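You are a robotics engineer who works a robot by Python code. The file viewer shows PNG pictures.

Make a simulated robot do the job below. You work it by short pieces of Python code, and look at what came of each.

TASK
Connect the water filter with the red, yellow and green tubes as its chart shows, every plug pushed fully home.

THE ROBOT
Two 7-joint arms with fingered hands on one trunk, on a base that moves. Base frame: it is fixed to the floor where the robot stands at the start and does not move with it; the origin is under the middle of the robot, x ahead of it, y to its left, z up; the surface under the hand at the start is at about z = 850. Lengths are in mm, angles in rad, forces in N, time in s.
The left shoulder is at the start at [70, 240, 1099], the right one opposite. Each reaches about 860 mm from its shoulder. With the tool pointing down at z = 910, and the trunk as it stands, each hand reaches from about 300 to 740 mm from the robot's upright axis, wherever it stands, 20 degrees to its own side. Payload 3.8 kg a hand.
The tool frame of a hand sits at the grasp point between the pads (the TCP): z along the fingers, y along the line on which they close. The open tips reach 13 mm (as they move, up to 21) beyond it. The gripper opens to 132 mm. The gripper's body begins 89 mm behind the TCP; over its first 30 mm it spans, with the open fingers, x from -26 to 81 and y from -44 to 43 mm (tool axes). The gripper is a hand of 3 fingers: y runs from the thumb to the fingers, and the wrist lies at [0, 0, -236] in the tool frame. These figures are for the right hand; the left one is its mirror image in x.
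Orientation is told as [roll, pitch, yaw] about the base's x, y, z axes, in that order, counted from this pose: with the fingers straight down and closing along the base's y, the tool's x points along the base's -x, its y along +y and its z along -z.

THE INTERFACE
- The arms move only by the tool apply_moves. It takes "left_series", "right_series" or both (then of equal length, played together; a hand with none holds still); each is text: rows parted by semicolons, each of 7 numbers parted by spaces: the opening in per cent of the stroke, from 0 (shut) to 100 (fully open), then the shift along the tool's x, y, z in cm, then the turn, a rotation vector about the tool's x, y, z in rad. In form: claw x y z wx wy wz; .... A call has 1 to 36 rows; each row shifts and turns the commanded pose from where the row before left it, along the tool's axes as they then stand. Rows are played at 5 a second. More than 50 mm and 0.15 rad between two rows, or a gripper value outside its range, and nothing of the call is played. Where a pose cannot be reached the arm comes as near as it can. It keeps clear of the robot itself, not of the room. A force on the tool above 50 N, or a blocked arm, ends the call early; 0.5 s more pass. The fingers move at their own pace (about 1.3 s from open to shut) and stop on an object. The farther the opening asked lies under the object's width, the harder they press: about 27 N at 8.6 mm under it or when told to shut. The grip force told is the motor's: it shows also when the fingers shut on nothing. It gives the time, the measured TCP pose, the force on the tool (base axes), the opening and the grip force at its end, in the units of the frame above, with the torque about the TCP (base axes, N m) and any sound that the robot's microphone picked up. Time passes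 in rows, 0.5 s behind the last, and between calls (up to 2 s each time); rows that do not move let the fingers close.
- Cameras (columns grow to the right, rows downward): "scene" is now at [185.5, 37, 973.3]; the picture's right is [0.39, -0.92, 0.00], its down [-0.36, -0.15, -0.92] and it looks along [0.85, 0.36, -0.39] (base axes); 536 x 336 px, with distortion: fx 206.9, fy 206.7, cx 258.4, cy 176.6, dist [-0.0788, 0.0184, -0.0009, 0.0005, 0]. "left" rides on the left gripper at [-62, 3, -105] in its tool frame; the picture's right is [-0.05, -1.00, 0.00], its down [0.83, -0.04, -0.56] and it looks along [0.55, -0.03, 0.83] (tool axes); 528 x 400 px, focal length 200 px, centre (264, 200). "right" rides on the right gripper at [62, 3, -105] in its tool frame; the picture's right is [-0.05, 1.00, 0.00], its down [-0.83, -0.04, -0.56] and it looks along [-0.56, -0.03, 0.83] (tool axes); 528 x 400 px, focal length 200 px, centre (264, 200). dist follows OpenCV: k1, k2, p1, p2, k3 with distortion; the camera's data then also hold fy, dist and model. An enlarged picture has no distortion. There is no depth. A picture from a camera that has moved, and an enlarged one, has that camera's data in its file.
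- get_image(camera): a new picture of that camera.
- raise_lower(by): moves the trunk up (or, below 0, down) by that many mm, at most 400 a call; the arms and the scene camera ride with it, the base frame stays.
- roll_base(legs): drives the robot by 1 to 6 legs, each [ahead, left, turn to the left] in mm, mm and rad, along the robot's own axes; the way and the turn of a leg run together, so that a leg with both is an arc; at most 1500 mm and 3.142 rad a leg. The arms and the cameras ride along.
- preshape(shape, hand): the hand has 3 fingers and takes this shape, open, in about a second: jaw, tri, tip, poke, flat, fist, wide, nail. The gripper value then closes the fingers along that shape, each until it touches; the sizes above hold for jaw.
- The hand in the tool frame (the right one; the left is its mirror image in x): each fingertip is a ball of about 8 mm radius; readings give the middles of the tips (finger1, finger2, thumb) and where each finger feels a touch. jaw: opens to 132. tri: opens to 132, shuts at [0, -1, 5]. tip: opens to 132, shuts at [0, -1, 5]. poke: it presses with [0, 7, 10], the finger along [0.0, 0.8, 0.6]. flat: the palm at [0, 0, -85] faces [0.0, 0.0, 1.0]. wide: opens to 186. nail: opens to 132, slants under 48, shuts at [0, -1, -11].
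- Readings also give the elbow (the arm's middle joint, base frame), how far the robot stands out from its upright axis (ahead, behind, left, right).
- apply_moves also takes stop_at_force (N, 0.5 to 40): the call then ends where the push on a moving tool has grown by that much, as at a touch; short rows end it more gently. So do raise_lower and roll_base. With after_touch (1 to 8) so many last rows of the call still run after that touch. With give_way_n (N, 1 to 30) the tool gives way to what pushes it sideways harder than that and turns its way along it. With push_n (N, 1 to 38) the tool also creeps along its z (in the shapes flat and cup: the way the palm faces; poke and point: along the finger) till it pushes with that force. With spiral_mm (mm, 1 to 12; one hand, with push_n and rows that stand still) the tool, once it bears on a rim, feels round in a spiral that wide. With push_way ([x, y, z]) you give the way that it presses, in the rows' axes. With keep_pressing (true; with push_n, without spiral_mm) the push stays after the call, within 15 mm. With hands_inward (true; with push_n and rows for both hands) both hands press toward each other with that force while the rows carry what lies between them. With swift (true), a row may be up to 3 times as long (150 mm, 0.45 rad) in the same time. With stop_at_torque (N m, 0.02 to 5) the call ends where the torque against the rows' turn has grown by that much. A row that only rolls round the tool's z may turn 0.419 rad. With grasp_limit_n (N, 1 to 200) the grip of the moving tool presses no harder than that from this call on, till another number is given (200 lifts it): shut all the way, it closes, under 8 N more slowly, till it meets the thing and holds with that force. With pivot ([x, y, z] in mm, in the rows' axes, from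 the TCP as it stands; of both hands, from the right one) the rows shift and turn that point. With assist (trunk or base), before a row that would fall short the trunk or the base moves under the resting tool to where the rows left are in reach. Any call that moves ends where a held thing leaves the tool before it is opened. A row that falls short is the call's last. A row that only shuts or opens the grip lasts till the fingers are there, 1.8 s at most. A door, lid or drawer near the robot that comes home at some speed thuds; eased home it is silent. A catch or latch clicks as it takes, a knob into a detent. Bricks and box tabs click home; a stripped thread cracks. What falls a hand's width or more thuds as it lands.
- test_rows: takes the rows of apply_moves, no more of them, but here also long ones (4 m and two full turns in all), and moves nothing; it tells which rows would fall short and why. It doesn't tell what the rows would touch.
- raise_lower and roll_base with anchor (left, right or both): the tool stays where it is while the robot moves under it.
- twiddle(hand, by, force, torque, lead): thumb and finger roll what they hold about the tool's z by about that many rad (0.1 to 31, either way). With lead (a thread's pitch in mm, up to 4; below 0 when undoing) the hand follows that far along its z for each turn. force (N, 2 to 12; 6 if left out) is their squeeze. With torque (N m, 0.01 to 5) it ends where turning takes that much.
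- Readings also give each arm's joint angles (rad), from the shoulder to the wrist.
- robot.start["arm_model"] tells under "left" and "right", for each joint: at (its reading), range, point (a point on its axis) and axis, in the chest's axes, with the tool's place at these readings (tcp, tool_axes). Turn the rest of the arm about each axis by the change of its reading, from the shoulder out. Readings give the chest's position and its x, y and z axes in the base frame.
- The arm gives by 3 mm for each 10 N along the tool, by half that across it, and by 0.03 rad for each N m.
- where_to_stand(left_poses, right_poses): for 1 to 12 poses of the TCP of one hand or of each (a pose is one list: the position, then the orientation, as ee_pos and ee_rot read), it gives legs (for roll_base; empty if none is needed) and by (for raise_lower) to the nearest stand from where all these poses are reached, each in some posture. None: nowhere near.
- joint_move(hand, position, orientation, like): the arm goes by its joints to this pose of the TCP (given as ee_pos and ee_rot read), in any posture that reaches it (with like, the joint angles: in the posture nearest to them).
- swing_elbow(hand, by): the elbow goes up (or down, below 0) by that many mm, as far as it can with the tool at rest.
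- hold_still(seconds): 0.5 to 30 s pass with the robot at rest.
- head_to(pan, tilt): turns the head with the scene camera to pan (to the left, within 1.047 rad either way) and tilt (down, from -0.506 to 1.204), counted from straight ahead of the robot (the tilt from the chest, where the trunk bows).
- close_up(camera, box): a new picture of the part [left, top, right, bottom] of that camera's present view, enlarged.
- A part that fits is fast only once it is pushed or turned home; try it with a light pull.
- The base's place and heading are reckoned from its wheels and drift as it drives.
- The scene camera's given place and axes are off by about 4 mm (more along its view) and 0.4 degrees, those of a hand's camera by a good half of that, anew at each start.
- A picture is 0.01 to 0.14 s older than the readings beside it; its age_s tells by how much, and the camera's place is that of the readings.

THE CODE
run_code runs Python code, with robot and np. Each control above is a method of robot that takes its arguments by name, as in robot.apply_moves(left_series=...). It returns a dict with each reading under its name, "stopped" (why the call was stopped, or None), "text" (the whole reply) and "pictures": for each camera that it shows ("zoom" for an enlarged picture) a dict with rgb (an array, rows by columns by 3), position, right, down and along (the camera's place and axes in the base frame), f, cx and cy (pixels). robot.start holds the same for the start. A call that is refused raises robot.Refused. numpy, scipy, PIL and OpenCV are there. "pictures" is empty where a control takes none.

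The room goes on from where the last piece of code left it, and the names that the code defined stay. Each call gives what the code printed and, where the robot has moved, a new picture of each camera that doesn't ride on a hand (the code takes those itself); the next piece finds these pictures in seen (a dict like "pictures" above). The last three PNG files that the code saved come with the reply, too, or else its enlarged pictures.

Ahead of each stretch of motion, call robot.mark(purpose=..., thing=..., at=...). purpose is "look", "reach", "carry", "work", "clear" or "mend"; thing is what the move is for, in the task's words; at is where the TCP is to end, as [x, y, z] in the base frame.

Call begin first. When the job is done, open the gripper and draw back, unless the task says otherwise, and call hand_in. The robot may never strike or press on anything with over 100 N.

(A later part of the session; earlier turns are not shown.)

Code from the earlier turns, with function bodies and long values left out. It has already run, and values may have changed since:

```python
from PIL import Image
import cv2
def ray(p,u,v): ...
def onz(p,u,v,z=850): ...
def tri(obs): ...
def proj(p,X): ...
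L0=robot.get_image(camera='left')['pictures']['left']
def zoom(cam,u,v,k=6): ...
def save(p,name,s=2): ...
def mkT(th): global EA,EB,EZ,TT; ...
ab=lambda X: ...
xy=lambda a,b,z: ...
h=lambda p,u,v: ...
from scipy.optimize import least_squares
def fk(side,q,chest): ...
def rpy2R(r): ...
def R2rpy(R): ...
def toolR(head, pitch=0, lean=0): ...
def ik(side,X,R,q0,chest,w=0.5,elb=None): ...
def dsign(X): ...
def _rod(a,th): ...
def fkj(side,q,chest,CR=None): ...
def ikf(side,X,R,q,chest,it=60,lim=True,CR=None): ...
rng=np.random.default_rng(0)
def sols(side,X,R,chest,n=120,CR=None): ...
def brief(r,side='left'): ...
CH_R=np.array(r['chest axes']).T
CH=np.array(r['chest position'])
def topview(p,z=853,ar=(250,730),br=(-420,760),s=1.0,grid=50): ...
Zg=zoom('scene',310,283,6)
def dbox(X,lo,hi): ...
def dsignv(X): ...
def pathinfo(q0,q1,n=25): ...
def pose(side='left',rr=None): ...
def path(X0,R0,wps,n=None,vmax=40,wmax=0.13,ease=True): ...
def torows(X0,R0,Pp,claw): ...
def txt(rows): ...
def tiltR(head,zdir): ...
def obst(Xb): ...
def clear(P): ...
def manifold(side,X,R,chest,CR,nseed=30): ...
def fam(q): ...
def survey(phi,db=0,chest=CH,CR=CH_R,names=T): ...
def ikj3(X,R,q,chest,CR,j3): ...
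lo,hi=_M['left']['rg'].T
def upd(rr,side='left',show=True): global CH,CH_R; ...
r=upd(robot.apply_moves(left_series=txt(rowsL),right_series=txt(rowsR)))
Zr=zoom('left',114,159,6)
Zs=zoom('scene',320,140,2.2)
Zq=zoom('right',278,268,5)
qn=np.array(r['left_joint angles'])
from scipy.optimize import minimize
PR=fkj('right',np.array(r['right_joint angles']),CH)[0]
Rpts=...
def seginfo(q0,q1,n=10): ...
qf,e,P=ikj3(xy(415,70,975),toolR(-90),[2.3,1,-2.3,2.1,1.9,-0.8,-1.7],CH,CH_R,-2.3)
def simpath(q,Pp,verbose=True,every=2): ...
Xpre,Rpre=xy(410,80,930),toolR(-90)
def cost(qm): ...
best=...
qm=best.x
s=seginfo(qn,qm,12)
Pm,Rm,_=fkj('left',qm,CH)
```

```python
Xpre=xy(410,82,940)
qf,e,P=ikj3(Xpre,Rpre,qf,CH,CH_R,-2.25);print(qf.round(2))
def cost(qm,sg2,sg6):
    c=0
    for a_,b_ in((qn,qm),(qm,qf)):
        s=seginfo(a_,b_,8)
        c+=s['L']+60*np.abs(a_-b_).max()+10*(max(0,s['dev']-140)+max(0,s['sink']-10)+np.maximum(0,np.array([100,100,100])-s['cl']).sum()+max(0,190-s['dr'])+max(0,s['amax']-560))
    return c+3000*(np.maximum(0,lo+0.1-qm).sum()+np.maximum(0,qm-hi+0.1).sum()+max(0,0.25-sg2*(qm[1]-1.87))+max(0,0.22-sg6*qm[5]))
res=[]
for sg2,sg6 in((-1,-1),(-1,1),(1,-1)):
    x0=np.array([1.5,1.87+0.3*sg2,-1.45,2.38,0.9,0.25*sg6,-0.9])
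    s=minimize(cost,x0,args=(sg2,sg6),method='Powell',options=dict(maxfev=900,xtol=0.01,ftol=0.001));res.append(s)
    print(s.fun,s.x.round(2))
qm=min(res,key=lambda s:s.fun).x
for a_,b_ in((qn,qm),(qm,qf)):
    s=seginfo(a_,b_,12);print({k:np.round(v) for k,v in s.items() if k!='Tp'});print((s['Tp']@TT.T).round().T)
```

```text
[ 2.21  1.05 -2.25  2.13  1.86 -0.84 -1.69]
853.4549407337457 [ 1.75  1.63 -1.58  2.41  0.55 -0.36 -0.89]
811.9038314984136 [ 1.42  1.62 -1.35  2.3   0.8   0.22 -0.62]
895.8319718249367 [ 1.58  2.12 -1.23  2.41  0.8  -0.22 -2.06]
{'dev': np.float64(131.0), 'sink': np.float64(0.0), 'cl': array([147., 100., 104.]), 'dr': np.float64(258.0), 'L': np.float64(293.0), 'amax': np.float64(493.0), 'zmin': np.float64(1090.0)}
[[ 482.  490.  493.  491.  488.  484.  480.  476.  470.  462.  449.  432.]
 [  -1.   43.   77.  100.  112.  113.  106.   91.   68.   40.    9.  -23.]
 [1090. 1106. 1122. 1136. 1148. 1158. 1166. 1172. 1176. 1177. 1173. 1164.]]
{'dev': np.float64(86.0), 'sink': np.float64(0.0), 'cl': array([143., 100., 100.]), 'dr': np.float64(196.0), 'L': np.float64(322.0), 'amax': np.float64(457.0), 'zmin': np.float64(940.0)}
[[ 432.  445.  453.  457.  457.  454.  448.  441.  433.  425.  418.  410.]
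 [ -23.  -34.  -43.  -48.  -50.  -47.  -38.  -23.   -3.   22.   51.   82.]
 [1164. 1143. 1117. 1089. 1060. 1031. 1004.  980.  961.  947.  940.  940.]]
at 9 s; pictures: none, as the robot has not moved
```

```python
HP=np.array([[-81,20,-90],[-81,-20,-90],[-81,20,-120],[-81,-20,-120],[28,44,-100],[28,-44,-100],[-28,44,-100],[-28,-44,-100],[0,60,-45],[0,-60,-45]])
def handclear(X,R):return obst(X+HP@R.T).min()
m=999
for a_,b_ in((qn,qm),(qm,qf)):
    for t in np.linspace(0,1,15):
        P,Rt,_=fkj('left',a_+(b_-a_)*t,CH);m=min(m,handclear(P[7],Rt))
print('hand clearance',m)
assert m>35
Pm,Rm,_=fkj('left',qm,CH)
r=upd(robot.joint_move(hand='left',position=Pm[7].round(1).tolist(),orientation=R2rpy(Rm).round(4).tolist(),like=qm.round(3).tolist()))
qa=np.array(r['left_joint angles']);s=seginfo(qa,qf,12);print(s['cl'],s['dev'],s['dr'])
if np.abs(qa-qm).max()<0.4 and s['cl'].min()>90:
    r=upd(robot.joint_move(hand='left',position=Xpre.round(1).tolist(),orientation=R2rpy(Rpre).round(4).tolist(),like=qf.round(3).tolist()))
L4=robot.get_image(camera='left')['pictures']['left'];save(L4,'a')
R4=robot.get_image(camera='right')['pictures']['right'];save(R4,'b')
```

```text
hand clearance 74.69187903569708
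t 13.6 stop None | pos [ 432.6  -22.9 1164.3] rot [0.924, 1.411, 2.916] F [ 0.3  0.2 -0.5] T [0.01, 0.0, -0.02] w 35.2 g 0.1
   q [1.401, 1.621, -1.326, 2.299, 0.782, 0.213, -0.607] elb [ 279.  477. 1256.] chest [-13.6, 0.0, 1181.2] tips [[-11.8, 25.0, 4.8], [11.5, 24.7, 5.9], [0.6, -26.6, 4.4]]
    clear [144. 100. 105.]
[140.34   99.844 100.105] 86.94664047198756 194.97231177131965
t 15.9 stop None | pos [410.2  83.4 941. ] rot [0.001, -0.004, 1.836] F [-0.1 -0.3  0.6] T [-0.01, 0.0, -0.03] w 35.2 g 0.0
   q [2.162, 1.093, -2.164, 2.135, 1.829, -0.915, -1.674] elb [ 358.  318. 1354.] chest [-13.6, 0.7, 1180.9] tips [[-11.8, 25.0, 4.8], [11.5, 24.7, 5.9], [0.6, -26.6, 4.4]]
    clear [189. 118. 104.]
at 16 s; pictures: scene, a.png, b.png
```

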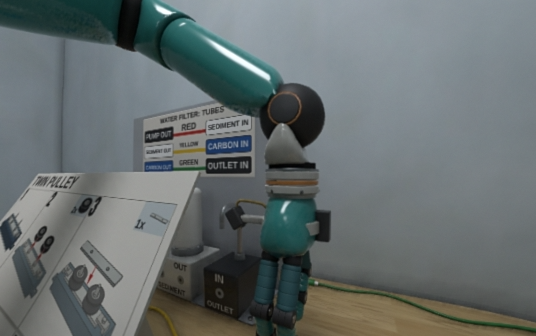

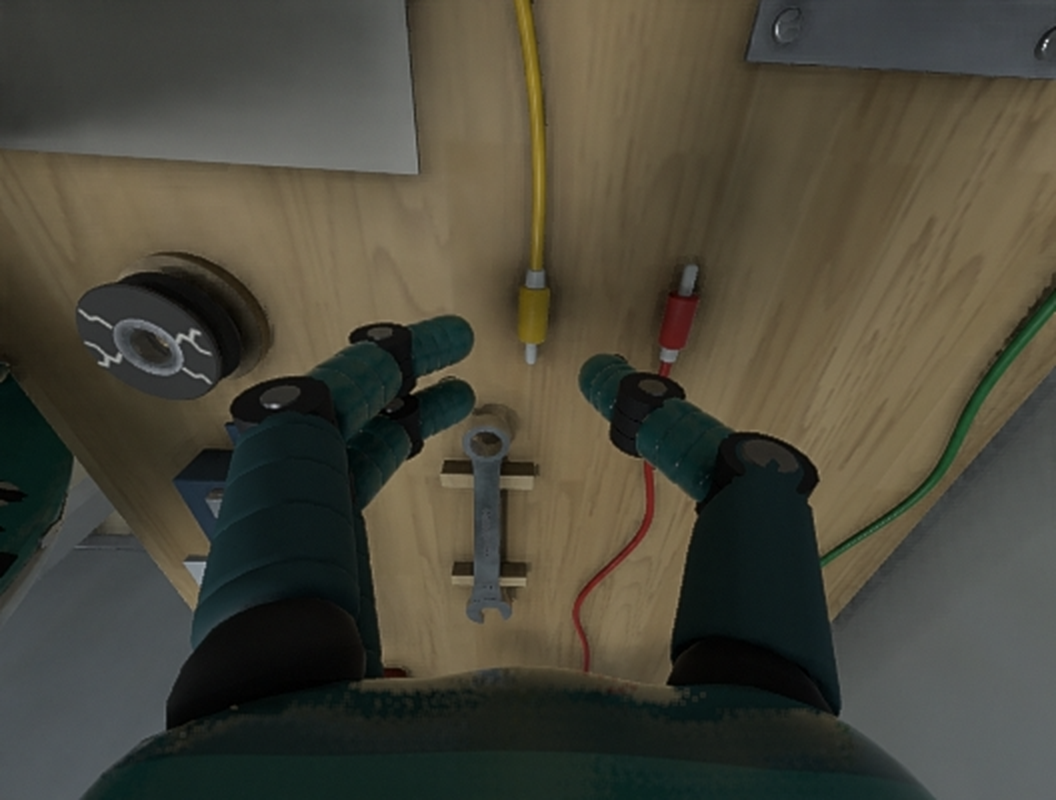

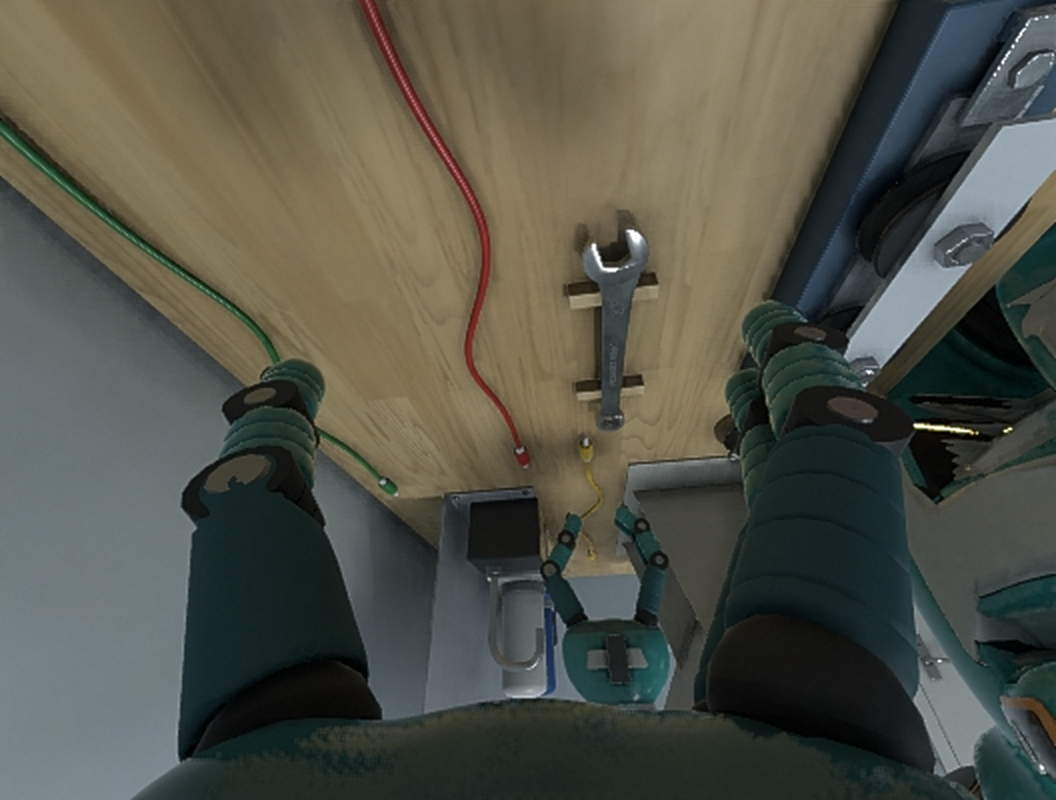

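```python
def camtool(p,rr,side='left'):
    X,R=pose(side,rr);return R.T@(p['position']-X),R.T@np.stack([p['right'],p['down'],p['along']],1)
print(camtool(L4,r))
def sph_outline(p,C,rad,n=60):
    v=C-p['position'];d=np.linalg.norm(v);v=v/d;e1=np.cross(v,[0.3,0.2,1]);e1/=np.linalg.norm(e1);e2=np.cross(v,e1)
    t=np.linspace(0,2*np.pi,n);c=C-v*rad**2/d;rr=rad*np.sqrt(1-rad**2/d**2)
    return proj(p,c+rr*(np.cos(t)[:,None]*e1+np.sin(t)[:,None]*e2))
def big(p,s=2):return np.ascontiguousarray(cv2.resize(p['rgb'],None,fx=s,fy=s,interpolation=cv2.INTER_CUBIC))
def drawp(im,uv,col,s=2,line=True):
    uv=(np.atleast_2d(uv)+.5)*s-.5
    if line:cv2.polylines(im,[np.round(uv*8).astype(np.int32)],False,col,1,cv2.LINE_AA,3)
    else:
        for u,v in uv:cv2.drawMarker(im,(int(round(u)),int(round(v))),col,cv2.MARKER_CROSS,12,1)
Zt=zoom('left',266,172,4);im=big(Zt);X,R=pose()
for t in r['left_fingertips']:drawp(im,sph_outline(Zt,X+R@t,8),(255,0,0))
Image.fromarray(im).save('a.png');print({k:v for k,v in Zt.items() if k!='rgb'})
r4=r
```

```text
(array([ -59.987,    4.647, -103.256]), array([[-0.051,  0.831,  0.555],
       [-0.999, -0.044, -0.027],
       [ 0.002, -0.555,  0.832]]))
{'position': array([ 353.6,  245. , 1044.5]), 'right': array([ 0.95 ,  0.311, -0.003]), 'down': array([ 0.261, -0.792,  0.552]), 'along': array([ 0.17 , -0.525, -0.834]), 'f': 801.8, 'cx': 256.0, 'cy': 312.0, 'age_s': 0.045}
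at 16 s; pictures: a.png
```

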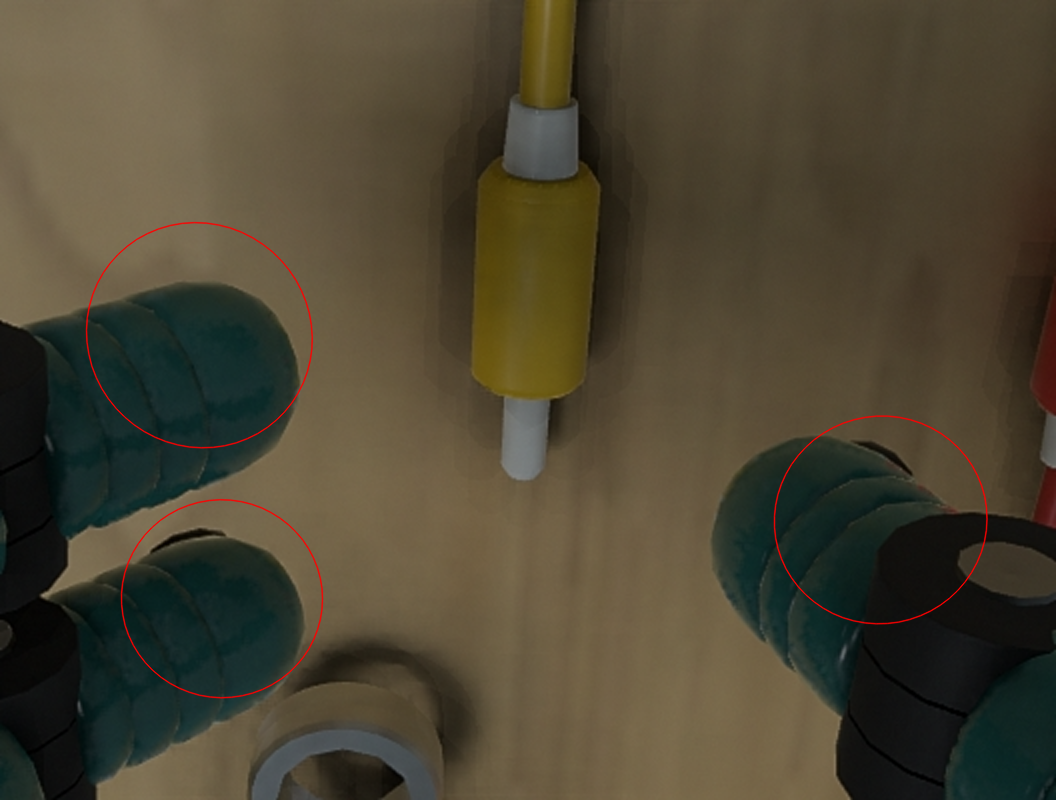

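```python
def zat(cam,X,p,k=6):
    u,v=proj(p,X);return zoom(cam,u,v,k)
ZY=zoom('left',267,160,6);ZR=zoom('left',339,158,6)
def feats(p):
    im=cv2.GaussianBlur(p['rgb'].astype(np.float32),(0,0),0.7)+1;return im[...,0],im[...,1],im[...,2]
for p,pts in((ZY,[(264,200),(262,90),(250,330),(100,100),(330,150),(30,380),(215,200)]),(ZR,[(264,200),(275,100),(100,100)]),(Zg,[(255,155),(205,145),(100,300)])):
    Rr,G,B=feats(p)
    print([(int(Rr[v,u]),int(G[v,u]),int(B[v,u])) for u,v in pts])
def vis(p):
    Rr,G,B=feats(p);return np.clip(np.stack([B/Rr*200,G/Rr*150,(Rr+G+B)/3*1.5],-1),0,255).astype(np.uint8)
save(np.vstack([np.hstack([ZY['rgb'],ZR['rgb']]),np.hstack([vis(ZY),vis(ZR)])]),'a',1)
```

```text
[(105, 91, 32), (97, 102, 101), (142, 144, 140), (106, 92, 70), (64, 54, 37), (49, 55, 41), (71, 58, 36)]
[(97, 40, 40), (91, 88, 78), (92, 81, 60)]
[(46, 91, 59), (137, 138, 135), (123, 106, 77)]
at 16 s; pictures: a.png
```

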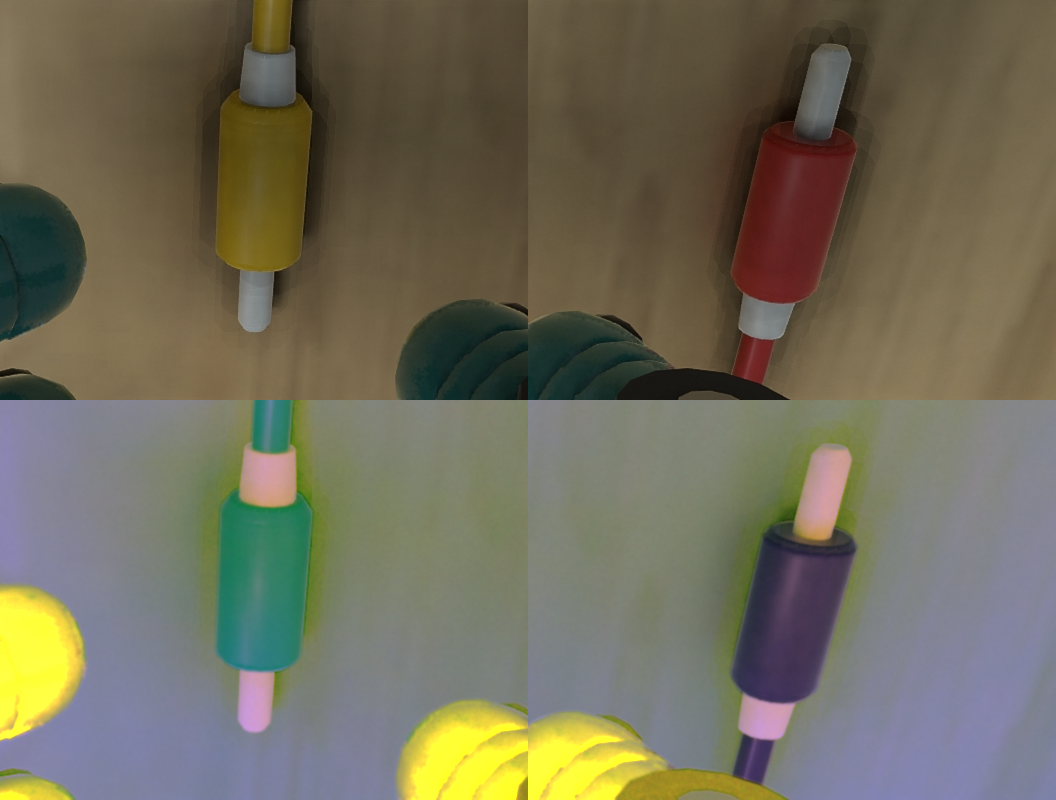

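```python
from scipy.ndimage import map_coordinates
DIM=dict(Ls=14.,rs=3.,Lb=28.,rb=7.,Lc=8.,rc0=4.4,rc1=3.85,cs=1.6,cf=1.0,cb=1.6)
def parts(D):
    return [[(-D['Ls'],D['rs']-1.1),(-D['Ls']+D['cs'],D['rs']),(0,D['rs'])],
            [(0,D['rb']-D['cf']),(D['cf'],D['rb']),(D['Lb']-D['cb'],D['rb']),(D['Lb'],D['rb']-D['cb'])],
            [(D['Lb'],D['rc0']),(D['Lb']+D['Lc'],D['rc1'])],
            [(D['Lb']+D['Lc'],3.3),(D['Lb']+D['Lc']+12,3.5)]]
def frame(u):
    e1=np.cross(u,[0,0,1.]);e1/=np.linalg.norm(e1);return e1,np.cross(u,e1)
def mpts(F,u,sr,ang):
    e1,e2=frame(u);return F-sr[:,:1]*u+sr[:,1:]*(np.cos(ang)[:,None]*e1+np.sin(ang)[:,None]*e2)
def udir(hd,el):return xy(np.cos(hd)*np.cos(el),np.sin(hd)*np.cos(el),np.sin(el))
def silh(p,F,u,D):
    H=[];A=np.linspace(0,2*np.pi,72,endpoint=False)
    for pr in parts(D):
        idx=np.repeat(np.arange(len(pr)),72);ang=np.tile(A,len(pr));sr=np.array(pr)[idx]
        uv=proj(p,mpts(F,u,sr,ang)).astype(np.float32);hi_=cv2.convexHull(uv,returnPoints=False).ravel();H.append((uv[hi_],idx[hi_],ang[hi_]))
    sc=-(p['position']-F)@u
    front={0:[1,2,3],1:[2,3],2:[3]} if sc>36 else ({0:[],1:[0],2:[1,0]} if sc<0 else {0:[1],1:[],2:[1]})
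    out=[]
    for k in range(3):
        uv,idx,ang=H[k];c=uv.mean(0)
        for i in range(len(uv)):
            j=(i+1)%len(uv);d=uv[j]-uv[i];L=np.linalg.norm(d)
            if L<1e-3:continue
            n=np.array([d[1],-d[0]])/L;n*=np.sign(n@(uv[i]-c));m=max(1,int(L/4))
            for t in (np.arange(m)+.5)/m:
                q=uv[i]+t*d
                if any(cv2.pointPolygonTest(H[f][0].reshape(-1,1,2),(float(q[0]),float(q[1])),True)>-3 for f in front[k]):continue
                out.append((k,idx[i],ang[i],idx[j],ang[j],t,n[0],n[1],q[0],q[1],min(L/m,4)/4))
    return np.array(out)
def fingermask(p,col=None):
    Rr,G,B=feats(p);m=((B/Rr>1.3)&(G/Rr>1.3)&(B/G>0.85)&(B/G<1.25)).astype(np.uint8)
    return cv2.dilate(cv2.morphologyEx(m,cv2.MORPH_OPEN,np.ones((3,3),np.uint8)),np.ones((7,7),np.uint8))
def featim(p):
    Rr,G,B=feats(p);return np.stack([np.log(B/Rr)*2,np.log(G/Rr)*2,np.log((Rr+G+B)/3)*0.6],-1)
def edgesearch(FI,q,n,w):
    ts=np.arange(-w,w+.01,0.5);pts=q[:,None,:]+ts[None,:,None]*n[:,None,:]
    f=lambda o:np.stack([map_coordinates(FI[...,c],[pts[...,1]+o*n[:,None,1],pts[...,0]+o*n[:,None,0]],order=1,mode='nearest') for c in range(3)],-1)
    g=np.linalg.norm(f(1)-f(-1),axis=-1)*np.exp(-0.5*(ts/(1.2*w))**2);i=g.argmax(1);ii=np.clip(i,1,len(ts)-2);ar=np.arange(len(q))
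    y0,y1,y2=g[ar,ii-1],g[ar,ii],g[ar,ii+1];off=np.clip(0.5*(y0-y2)/(y0-2*y1+y2-1e-9),-1,1)*0.5
    return q+(ts[ii]+off)[:,None]*n,g.max(1)
def fitplug(views,F,hd,el=0.,D=None,fixz=None,fixel=False,free=(),ws=(14,8,4,3),prior=None):
    D=dict(D or DIM);x=np.r_[F,hd,el,[D[k] for k in free]];FIs=[featim(p) for p in views];FM=[fingermask(p) for p in views];el0=el
    def unpack(x):
        d=dict(D);d.update({k:v for k,v in zip(free,x[5:])});return x[:3],udir(x[3],x[4]),d
    for w in ws:
        C=[]
        for p,FI,fm in zip(views,FIs,FM):
            S=silh(p,*unpack(x));q=S[:,8:10];H_,W_=fm.shape
            ok=(q[:,0]>2)&(q[:,0]<W_-3)&(q[:,1]>2)&(q[:,1]<H_-3);S=S[ok];q=q[ok]
            e,g=edgesearch(FI,q,S[:,6:8],w);ei=np.clip(np.round(e).astype(int),0,[W_-1,H_-1])
            ok=(g>0.12)&(fm[ei[:,1],ei[:,0]]==0)&(fm[q[:,1].astype(int),q[:,0].astype(int)]==0);C.append((S[ok],e[ok]))
        def res(x):
            F,u,d=unpack(x);PP=parts(d);o=[]
            for p,(S,e) in zip(views,C):
                s1=np.array([PP[int(k)][int(i)] for k,i in S[:,:2]]);s2=np.array([PP[int(k)][int(i)] for k,i in S[:,[0,3]]])
                a1=proj(p,mpts(F,u,s1,S[:,2]));a2=proj(p,mpts(F,u,s2,S[:,4]));q=a1+(a2-a1)*S[:,5:6]
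                o.append(((q-e)*S[:,6:8]).sum(1)*np.sqrt(S[:,10]))
            if fixz is not None:o.append(np.full(40,(x[2]-fixz)*3))
            if fixel:o.append(np.full(40,(x[4]-el0)*200))
            return np.concatenate(o)
        s=least_squares(res,x,loss='soft_l1' if w>4 else 'cauchy',f_scale=max(0.7,w/8),x_scale=np.r_[1,1,1,.03,.03,np.ones(len(free))]);x=s.x
    F,u,d=unpack(x)
    return dict(F=F,u=u,hd=x[3],el=x[4],D=d,rms=np.median(np.abs(s.fun)),n=[len(c[0]) for c in C],edges=[c[1] for c in C])
def showfit(p,f,k=0,im=None):
    im=big(p) if im is None else im
    S=silh(p,f['F'],f['u'],f['D'])
    for q in (S[:,8:10]+.5)*2-.5:cv2.circle(im,(int(round(q[0])),int(round(q[1]))),1,(0,255,255),-1)
    return im
def pf(f,name=''):print(name,'front',ab(f['F']).round(2),'hd %.2f el %.2f'%(np.degrees(f['hd']),np.degrees(f['el'])),'res %.2f'%f['rms'],f['n'])
fy=fitplug([ZY],onz(ZY,258,258,857),-np.pi/2,fixz=857,fixel=True,free=('Ls','rs','Lb','rb','Lc','rc0','rc1'));pf(fy);print({k:round(v,2) for k,v in fy['D'].items()})
fr=fitplug([ZR],onz(ZR,283,140,857),np.pi/2,fixz=857,fixel=True,free=('Ls','rs','Lb','rb','Lc','rc0','rc1'));pf(fr);print({k:round(v,2) for k,v in fr['D'].items()})
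fr3=fitplug([Zr],onz(Zr,210,195,857),np.pi/2,fixz=857,fixel=True,free=('Ls','rs','Lb','rb','Lc','rc0','rc1'));pf(fr3);print({k:round(v,2) for k,v in fr3['D'].items()})
save(np.hstack([showfit(ZY,fy)[:,270:800],showfit(ZR,fr)[:,270:800]]),'a',1)
```

```text
front [411.42  56.63 857.  ] hd -89.94 el -0.00 res 0.08 [177]
{'Ls': np.float64(50799.28), 'rs': np.float64(2856.06), 'Lb': np.float64(27.13), 'rb': np.float64(6.97), 'Lc': np.float64(-74478997.33), 'rc0': np.float64(4.66), 'rc1': np.float64(-269549.01), 'cs': 1.6, 'cf': 1.0, 'cb': 1.6}
 front [482.78  82.62 857.  ] hd 90.58 el 0.00 res 0.08 [305]
{'Ls': np.float64(14.48), 'rs': np.float64(3.04), 'Lb': np.float64(26.25), 'rb': np.float64(6.94), 'Lc': np.float64(7.83), 'rc0': np.float64(4.57), 'rc1': np.float64(3.89), 'cs': 1.6, 'cf': 1.0, 'cb': 1.6}
 front [483.01  83.4  857.  ] hd 90.64 el 0.00 res 0.08 [276]
{'Ls': np.float64(13.95), 'rs': np.float64(3.06), 'Lb': np.float64(27.25), 'rb': np.float64(7.06), 'Lc': np.float64(8.11), 'rc0': np.float64(4.7), 'rc1': np.float64(3.95), 'cs': 1.6, 'cf': 1.0, 'cb': 1.6}
at 16 s; pictures: a.png
```

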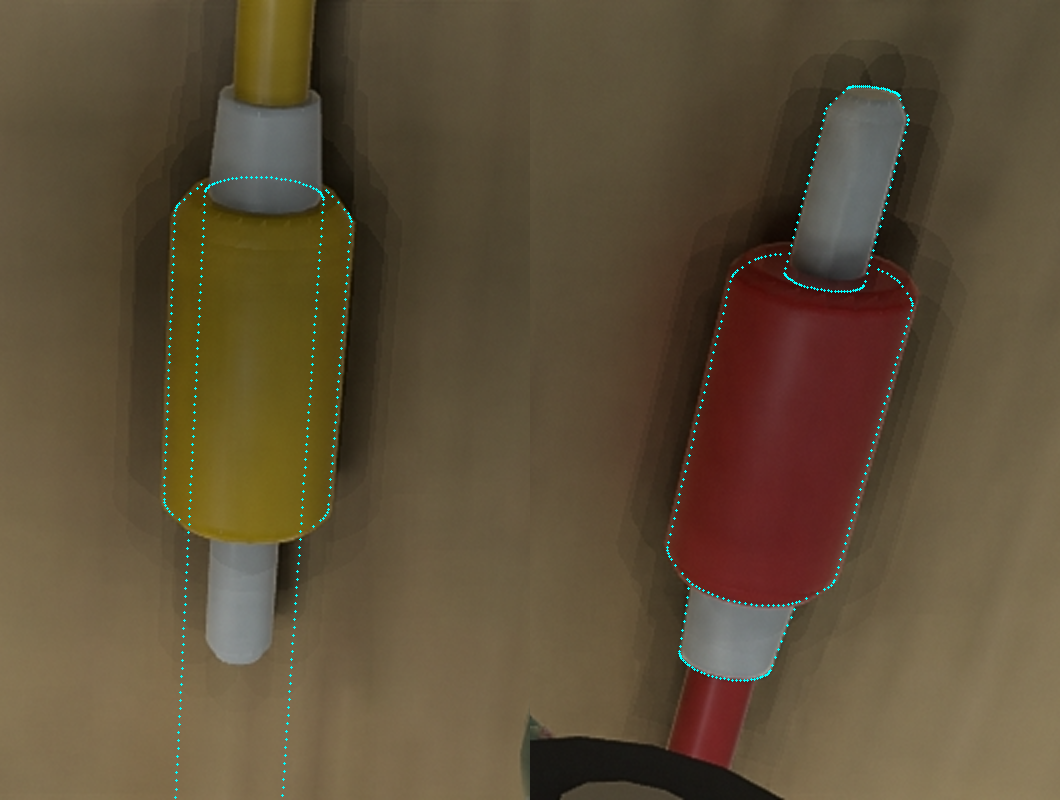

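```python
DIM.update(Lb=27.1,rc0=4.65,rc1=3.93,cf=0.9,rs=3.03)
fy=fitplug([ZY],xy(411.4,56.6,857),-np.pi/2,fixz=857,fixel=True,ws=(6,4,3));pf(fy,'yel fixed')
fy2=fitplug([ZY],fy['F'],-np.pi/2,ws=(4,3,2));pf(fy2,'yel free')
fr=fitplug([ZR],xy(482.8,83.2,857),np.pi/2,fixz=857,fixel=True,ws=(6,4,3));pf(fr,'red fixed')
fr2=fitplug([ZR],fr['F'],np.pi/2,ws=(4,3,2));pf(fr2,'red free')
fr3=fitplug([Zr],xy(483,83.4,857),np.pi/2,ws=(4,3,2));pf(fr3,'red far free')
fr4=fitplug([ZR,Zr],xy(483,83.4,857),np.pi/2,ws=(4,3,2));pf(fr4,'red both')
save(np.hstack([showfit(ZY,fy2)[:,270:800],showfit(ZR,fr2)[:,270:800]]),'a',1)
def fitball(p,pts):
    pts=(np.array(pts,float)+.5)/2-.5;FI=featim(p)
    from scipy.interpolate import interp1d
    dn=interp1d(np.arange(len(pts)),pts,axis=0)(np.linspace(0,len(pts)-1,40))
    for it in range(2):
        D_=np.array([ray(p,*q)[1] for q in dn]);v=np.linalg.lstsq(D_,np.ones(len(D_)),rcond=None)[0];ca=1/np.linalg.norm(v);v*=ca
        c=proj(p,p['position']+100*v);n=dn-c;n/=np.linalg.norm(n,axis=1)[:,None]
        if it==0:dn,_=edgesearch(FI,dn,n,4)
    return v,np.sqrt(1-ca**2)
X,R=pose(rr=r4)
BP=[[(197,282),(240,289),(275,313),(295,350),(300,385),(290,425),(265,458),(235,477)],[(215,537),(250,546),(285,572),(302,615),(297,655),(275,688)],[(835,438),(775,447),(740,475),(716,520),(713,560),(725,595)]]
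for pts,t in zip(BP,r4['left_fingertips']):
    v,sa=fitball(Zt,pts);d=np.linalg.norm(X+R@t-Zt['position'])
    print('read',t,'seen',R.T@(Zt['position']+v*d-X),'radius',sa*d)
for nm,p,rr in(('L0',L0,robot.start),('L4',L4,r4)):print(nm,camtool(p,rr)[0])
P,Rt,_=fkj('left',np.array(r4['left_joint angles']),CH);print(P[7],r4['left_ee_pos'])
```

```text
yel fixed front [411.44  56.74 856.97] hd -89.93 el -0.02 res 0.21 [250]
yel free front [411.47  56.3  855.88] hd -89.93 el -0.48 res 0.12 [250]
red fixed front [482.79  83.48 856.96] hd 90.58 el 0.02 res 0.25 [303]
red free front [483.59  82.72 855.02] hd 90.36 el -0.56 res 0.20 [303]
red far free front [483.07  83.24 858.61] hd 90.68 el -0.80 res 0.12 [275]
red both front [482.99  83.27 856.48] hd 90.67 el 0.25 res 0.24 [303, 274]
read [-11.8, 25.0, 4.8] seen [-8.927 24.953  3.481] radius 6.858873394639827
read [11.5, 24.7, 5.9] seen [13.329 25.454  4.537] radius 7.0859701006317115
read [0.6, -26.6, 4.4] seen [  2.852 -22.3     4.271] radius 8.161040191317689
L0 [ -60.814    2.474 -104.481]
L4 [ -59.987    4.647 -103.256]
[373.687 187.865 940.689] [373.6, 188.7, 941.0]
at 16 s; pictures: a.png
```

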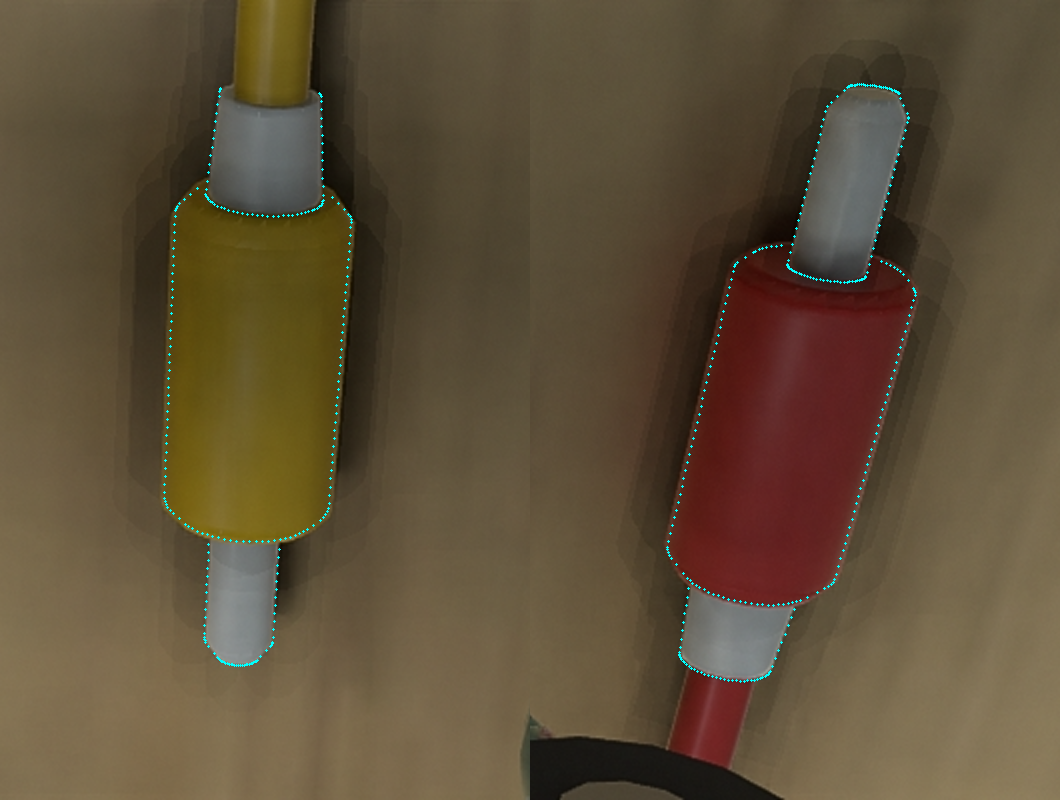

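```python
CAMT=np.array([-62,3,-105.]);CAMR=np.array([[-0.051,0.831,0.555],[-0.999,-0.044,-0.027],[0.002,-0.555,0.832]])
CAMR=np.mean([camtool(L0,robot.start)[1],camtool(L4,r4)[1]],0);U_,_,V_=np.linalg.svd(CAMR);CAMR=U_@V_
def cpose(p):
    R=np.stack([p['right'],p['down'],p['along']],1)@CAMR.T;U_,_,V_=np.linalg.svd(R);R=U_@V_
    return p['position']-R@CAMT,R
def look(name=None):
    p=robot.get_image(camera='left')['pictures']['left']
    if name:save(p,name)
    return p
def hinfo(R):
    x=ab(R[:,0]);y=ab(R[:,1]);return 'head %.2f pitch %.2f lean(y up) %.2f'%(np.degrees(np.arctan2(x[1],x[0])),np.degrees(np.arcsin(x[2])),np.degrees(np.arcsin(y[2])))
def go(wps,claw,p=None,check=True,n=None,vmax=40,wmax=0.13,ease=True,extra=None,**kw):
    p=p or look();X0,R0_=cpose(p);Pp=path(X0,R0_,wps,n=n,vmax=vmax,wmax=wmax,ease=ease)
    cl=claw(len(Pp)) if callable(claw) else claw
    rows=torows(X0,R0_,Pp,cl)
    if extra is not None:rows=np.vstack([rows,extra])
    return upd(robot.apply_moves(left_series=txt(rows),**kw))
Xc,Rc=cpose(L4);print(ab(Xc),hinfo(Rc))
r=go([(xy(411.2,79.5,867.5),toolR(-89.93))],26,L4,vmax=25)
r=upd(robot.apply_moves(left_series='26 0 0 0.2 0 0 0;'*5+'26 0 0 -0.08 0 0 0',stop_at_force=2.0,after_touch=1))
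L5=look('a');Xc,Rc=cpose(L5);print(ab(Xc),hinfo(Rc))
Z5=zoom('left',266,176,3.5);save(Z5,'b')
```

```text
[408.366  81.504 939.201] head -90.14 pitch -0.27 lean(y up) 0.11
t 16.9 stop None | pos [412.4  80.4 868.4] rot [0.001, 0.0, 1.839] F [-1.6  0.7  0.6] T [-0.02, -0.01, -0.02] w 35.2 g 0.0
   q [1.962, 1.0, -2.164, 2.073, 1.637, -0.815, -1.567] elb [ 385.  300. 1309.] chest [-16.3, -0.1, 1181.9] tips [[-11.8, 25.0, 4.8], [11.5, 24.7, 5.9], [0.6, -26.6, 4.4]]
    ["left joints allow a turn about the tool's z of: [1.396, -4.712]"]
    clear [159.  91. 106.]
t 18.6 stop None | pos [411.4  80.4 864.3] rot [0.003, 0.002, 1.839] F [-1.1  0.4  2. ] T [-0.01, 0.05, 0.03] w 34.6 g 0.2
   q [1.953, 0.995, -2.164, 2.07, 1.63, -0.812, -1.564] elb [ 385.  297. 1305.] chest [-16.3, 0.1, 1181.9] tips [[-12.1, 24.9, 5.4], [11.5, 24.7, 5.9], [0.6, -26.6, 4.4]]
    ['left_touch: [[-12.5, 23.6, 14.9], -, -]', "left joints allow a turn about the tool's z of: [1.396, -4.712]", 'a touch in row 4; it went on from row 6']
    clear [157.  90. 107.]
[410.716  78.674 863.18 ] head -90.10 pitch 0.07 lean(y up) -0.06
at 19 s; pictures: scene, a.png, b.png
```

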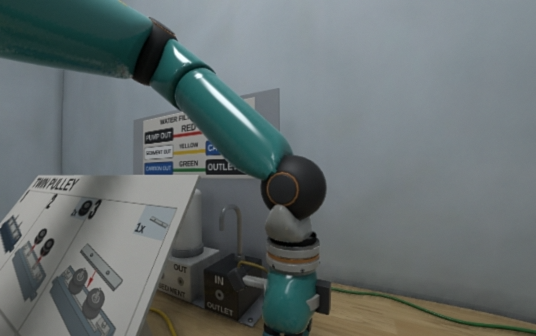

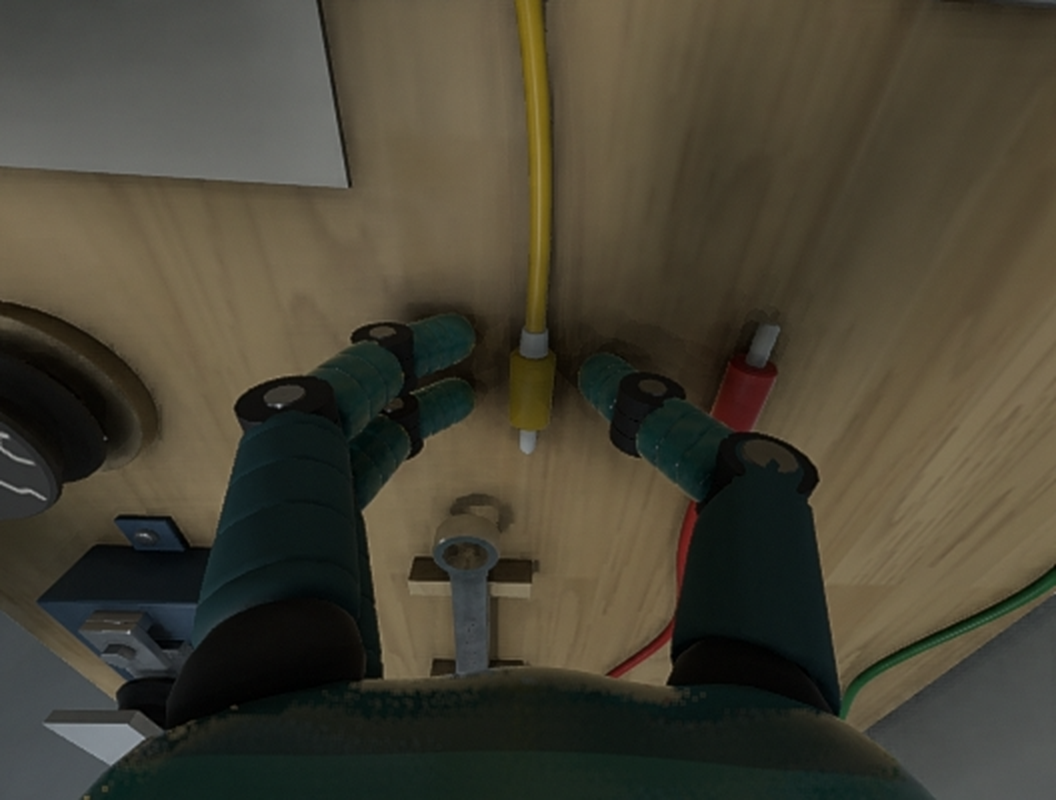

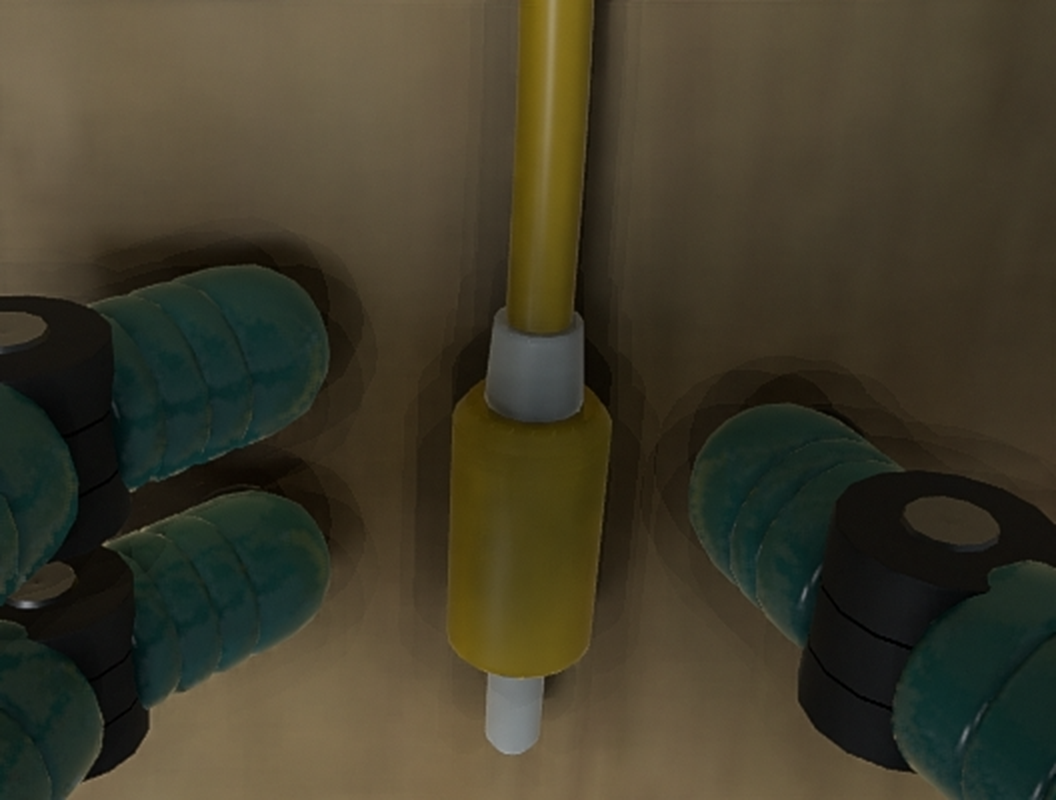

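```python
f5=fitplug([Z5],fy2['F'],-np.pi/2,ws=(10,6,4,3,2));pf(f5)
def intool(f,p):
    Xc,Rc=cpose(p);F=Rc.T@(f['F']-Xc);u=Rc.T@f['u']
    print('  in tool: front',F.round(2),'yaw %.2f pitch(up) %.2f'%(np.degrees(np.arctan2(u[1],u[0])),np.degrees(np.arcsin(-u[2]))));return F,u
intool(f5,L5)
Xc,Rc=cpose(L5)
for nm,(u,v) in dict(f1=(232,357),f2=(240,572),th=(783,497)).items():
    X=onz(*h(Z5,u,v),f5['F'][2]+(3 if nm!='th' else 4));print(nm,(Rc.T@(X-Xc)).round(1),'s',round(-(X-f5['F'])@f5['u'],1))
im=showfit(Z5,f5)
for t in ([-10.7,24.7,4],[13.3,24.7,4],[1.3,-25.5,3]):drawp(im,sph_outline(Z5,Xc+Rc@t,8),(255,0,0))
save(im,'a',1)
```

```text
front [412.34  55.03 852.94] hd -90.02 el 0.33 res 0.13 [217]
  in tool: front [23.63 -1.65 10.27] yaw -0.07 pitch(up) 0.26
f1 [-8.  25.   7.2] s 31.6
f2 [14.8 25.6  7.2] s 8.9
th [  3.1 -25.    6.3] s 20.5
at 19 s; pictures: a.png
```

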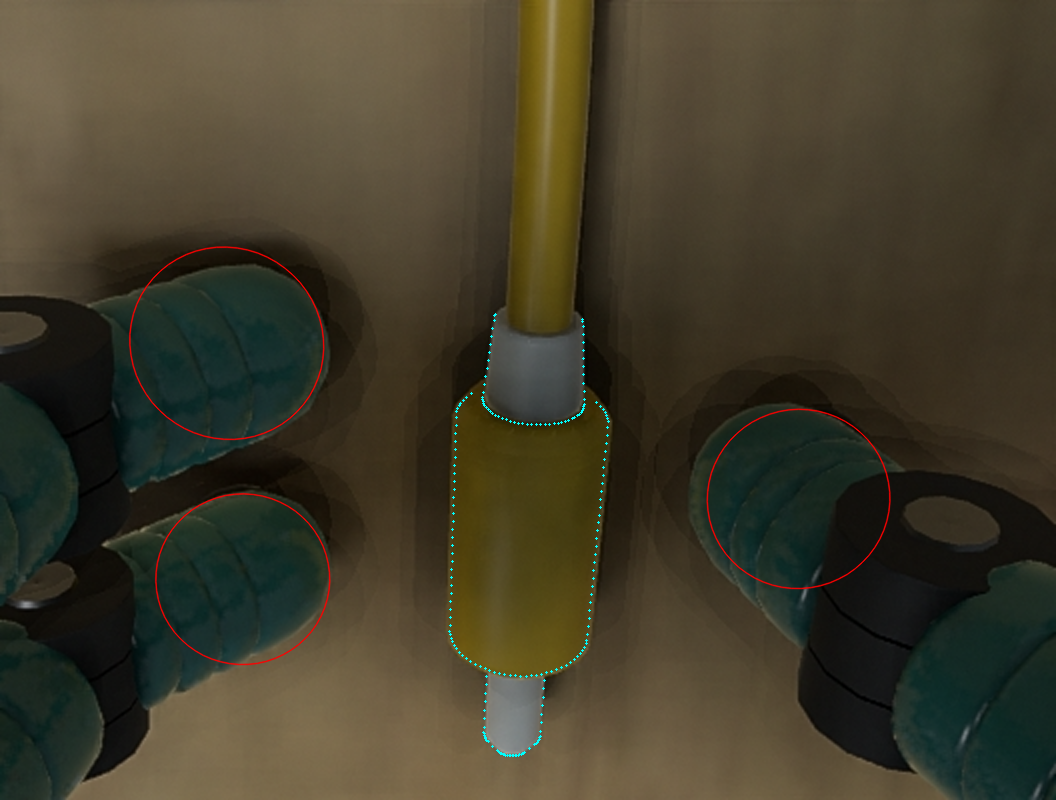

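```python
r=upd(robot.apply_moves(left_series='18 -0.04 -0.13 -0.02 0 0 0; 10 0 0 0 0 0 0; 0 0 0 0 0 0 0'))
L6=look();Z6=zoom('left',266,180,4.5)
f6=fitplug([Z6],f5['F'],-np.pi/2,ws=(20,10,6,4,3,2));pf(f6);intool(f6,L6)
save(showfit(Z6,f6),'a',1);print(ab(cpose(L6)[0]))
```

```text
t 20.1 stop None | pos [413.1  81.3 865.3] rot [0.001, 0.002, 1.839] F [-0.8  0.8  1.2] T [0.0, -0.02, 0.0] w 10.5 g 4.1
   q [1.951, 0.997, -2.164, 2.066, 1.632, -0.813, -1.569] elb [ 389.  300. 1301.] chest [-16.2, 0.1, 1181.9] tips [[-12.8, 10.1, 5.5], [12.1, 14.7, 5.9], [0.2, -15.5, 4.5]]
    ['left_touch: [[-7.7, 5.5, 7.9], -, [0.3, -8.4, 7.3]]', "left joints allow a turn about the tool's z of: [1.396, -4.712]"]
    clear [157.  91. 108.]
 front [412.94  57.25 854.83] hd -88.67 el 0.17 res 0.27 [185]
  in tool: front [23.05 -0.92  9.17] yaw -1.36 pitch(up) -0.03
[412.009  80.335 863.925]
at 20 s; pictures: scene, a.png
```

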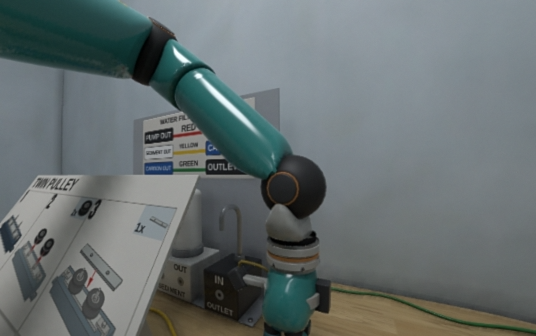

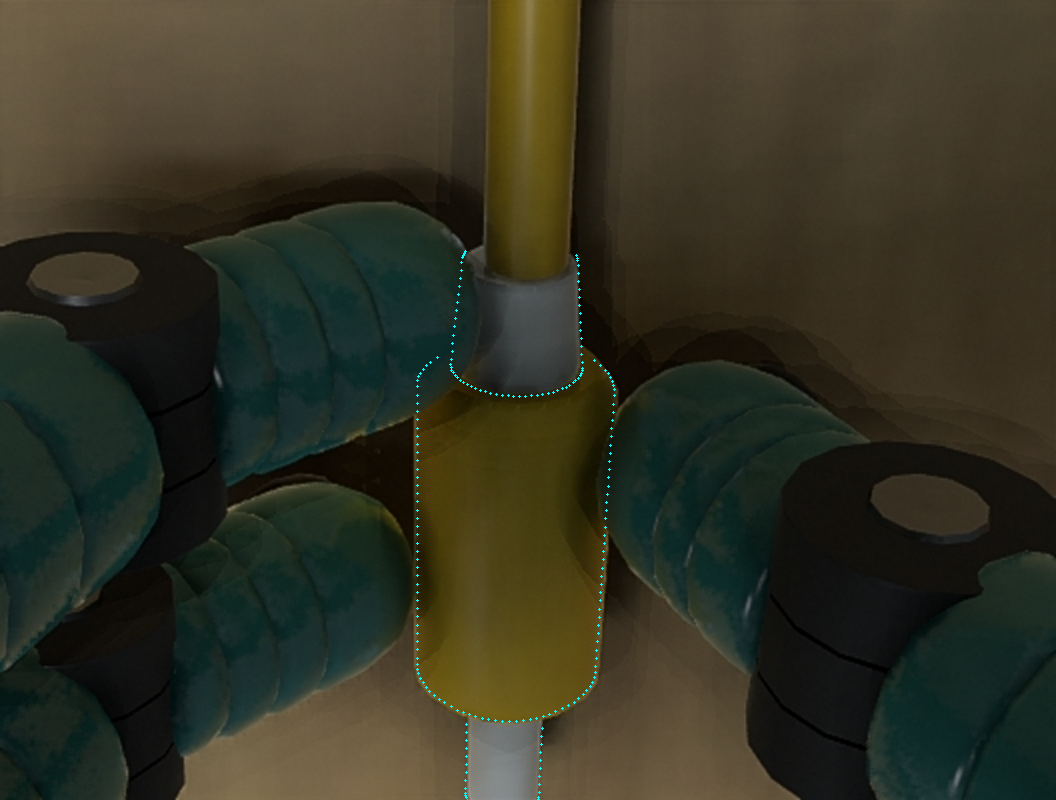

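```python
g=robot.get_image(camera='left');print(g['text'])
Z6=zoom('left',266,187,4.5);L6=g['pictures']['left']
f6=fitplug([Z6],f6['F'],f6['hd'],ws=(6,4,3,2));pf(f6);intool(f6,L6)
save(showfit(Z6,f6),'a',1);print(ab(cpose(L6)[0]))
```

```text
taken
 front [412.93  57.63 855.2 ] hd -88.60 el -0.38 res 0.26 [219]
  in tool: front [22.68 -0.91  8.81] yaw -1.43 pitch(up) -0.58
[412.009  80.335 863.925]
at 20 s; pictures: a.png
```

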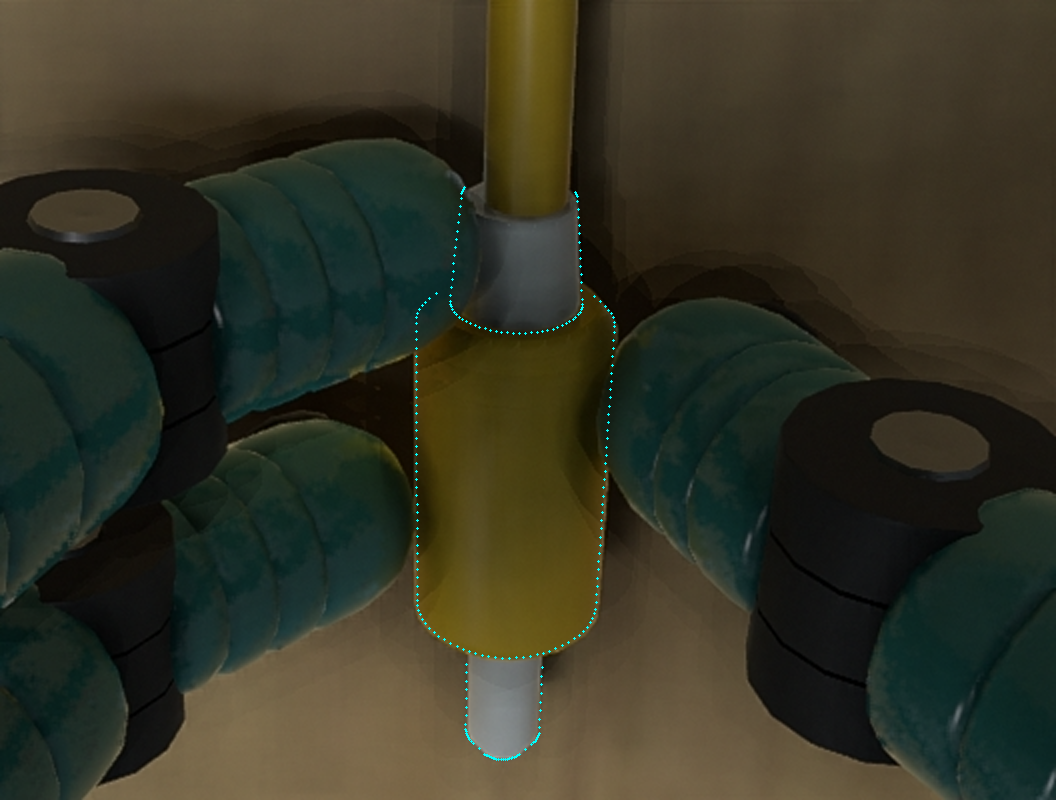

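```python
r=upd(robot.apply_moves(left_series='0 0 0 0 0 0 0; 0 0 0 0 0 0 0'))
L6=look();Z6=zoom('left',266,187,4.5)
f6=fitplug([Z6],f6['F'],f6['hd'],ws=(10,6,4,3,2));pf(f6);intool(f6,L6)
save(showfit(Z6,f6),'a',1);print(ab(cpose(L6)[0]))
```

```text
t 20.9 stop None | pos [412.9  81.3 865.3] rot [0.001, 0.002, 1.839] F [ 0.1 -0.2  1.1] T [-0.02, -0.03, 0.0] w 8.6 g 4.6
   q [1.951, 0.998, -2.164, 2.066, 1.632, -0.813, -1.569] elb [ 389.  300. 1301.] chest [-16.3, 0.1, 1181.9] tips [[-12.5, 9.3, 5.0], [12.2, 11.7, 4.5], [-0.4, -12.9, 3.5]]
    ['left_touch: [[-6.0, 6.1, 6.9], [10.2, 6.1, 7.6], [0.9, -6.4, 5.7]]', "left joints allow a turn about the tool's z of: [1.396, -4.712]"]
    clear [157.  91. 107.]
 front [413.28  57.55 855.29] hd -85.70 el -1.02 res 0.20 [175]
  in tool: front [22.87 -1.33  8.73] yaw -4.34 pitch(up) -1.24
[411.939  80.448 863.931]
at 21 s; pictures: scene, a.png
```

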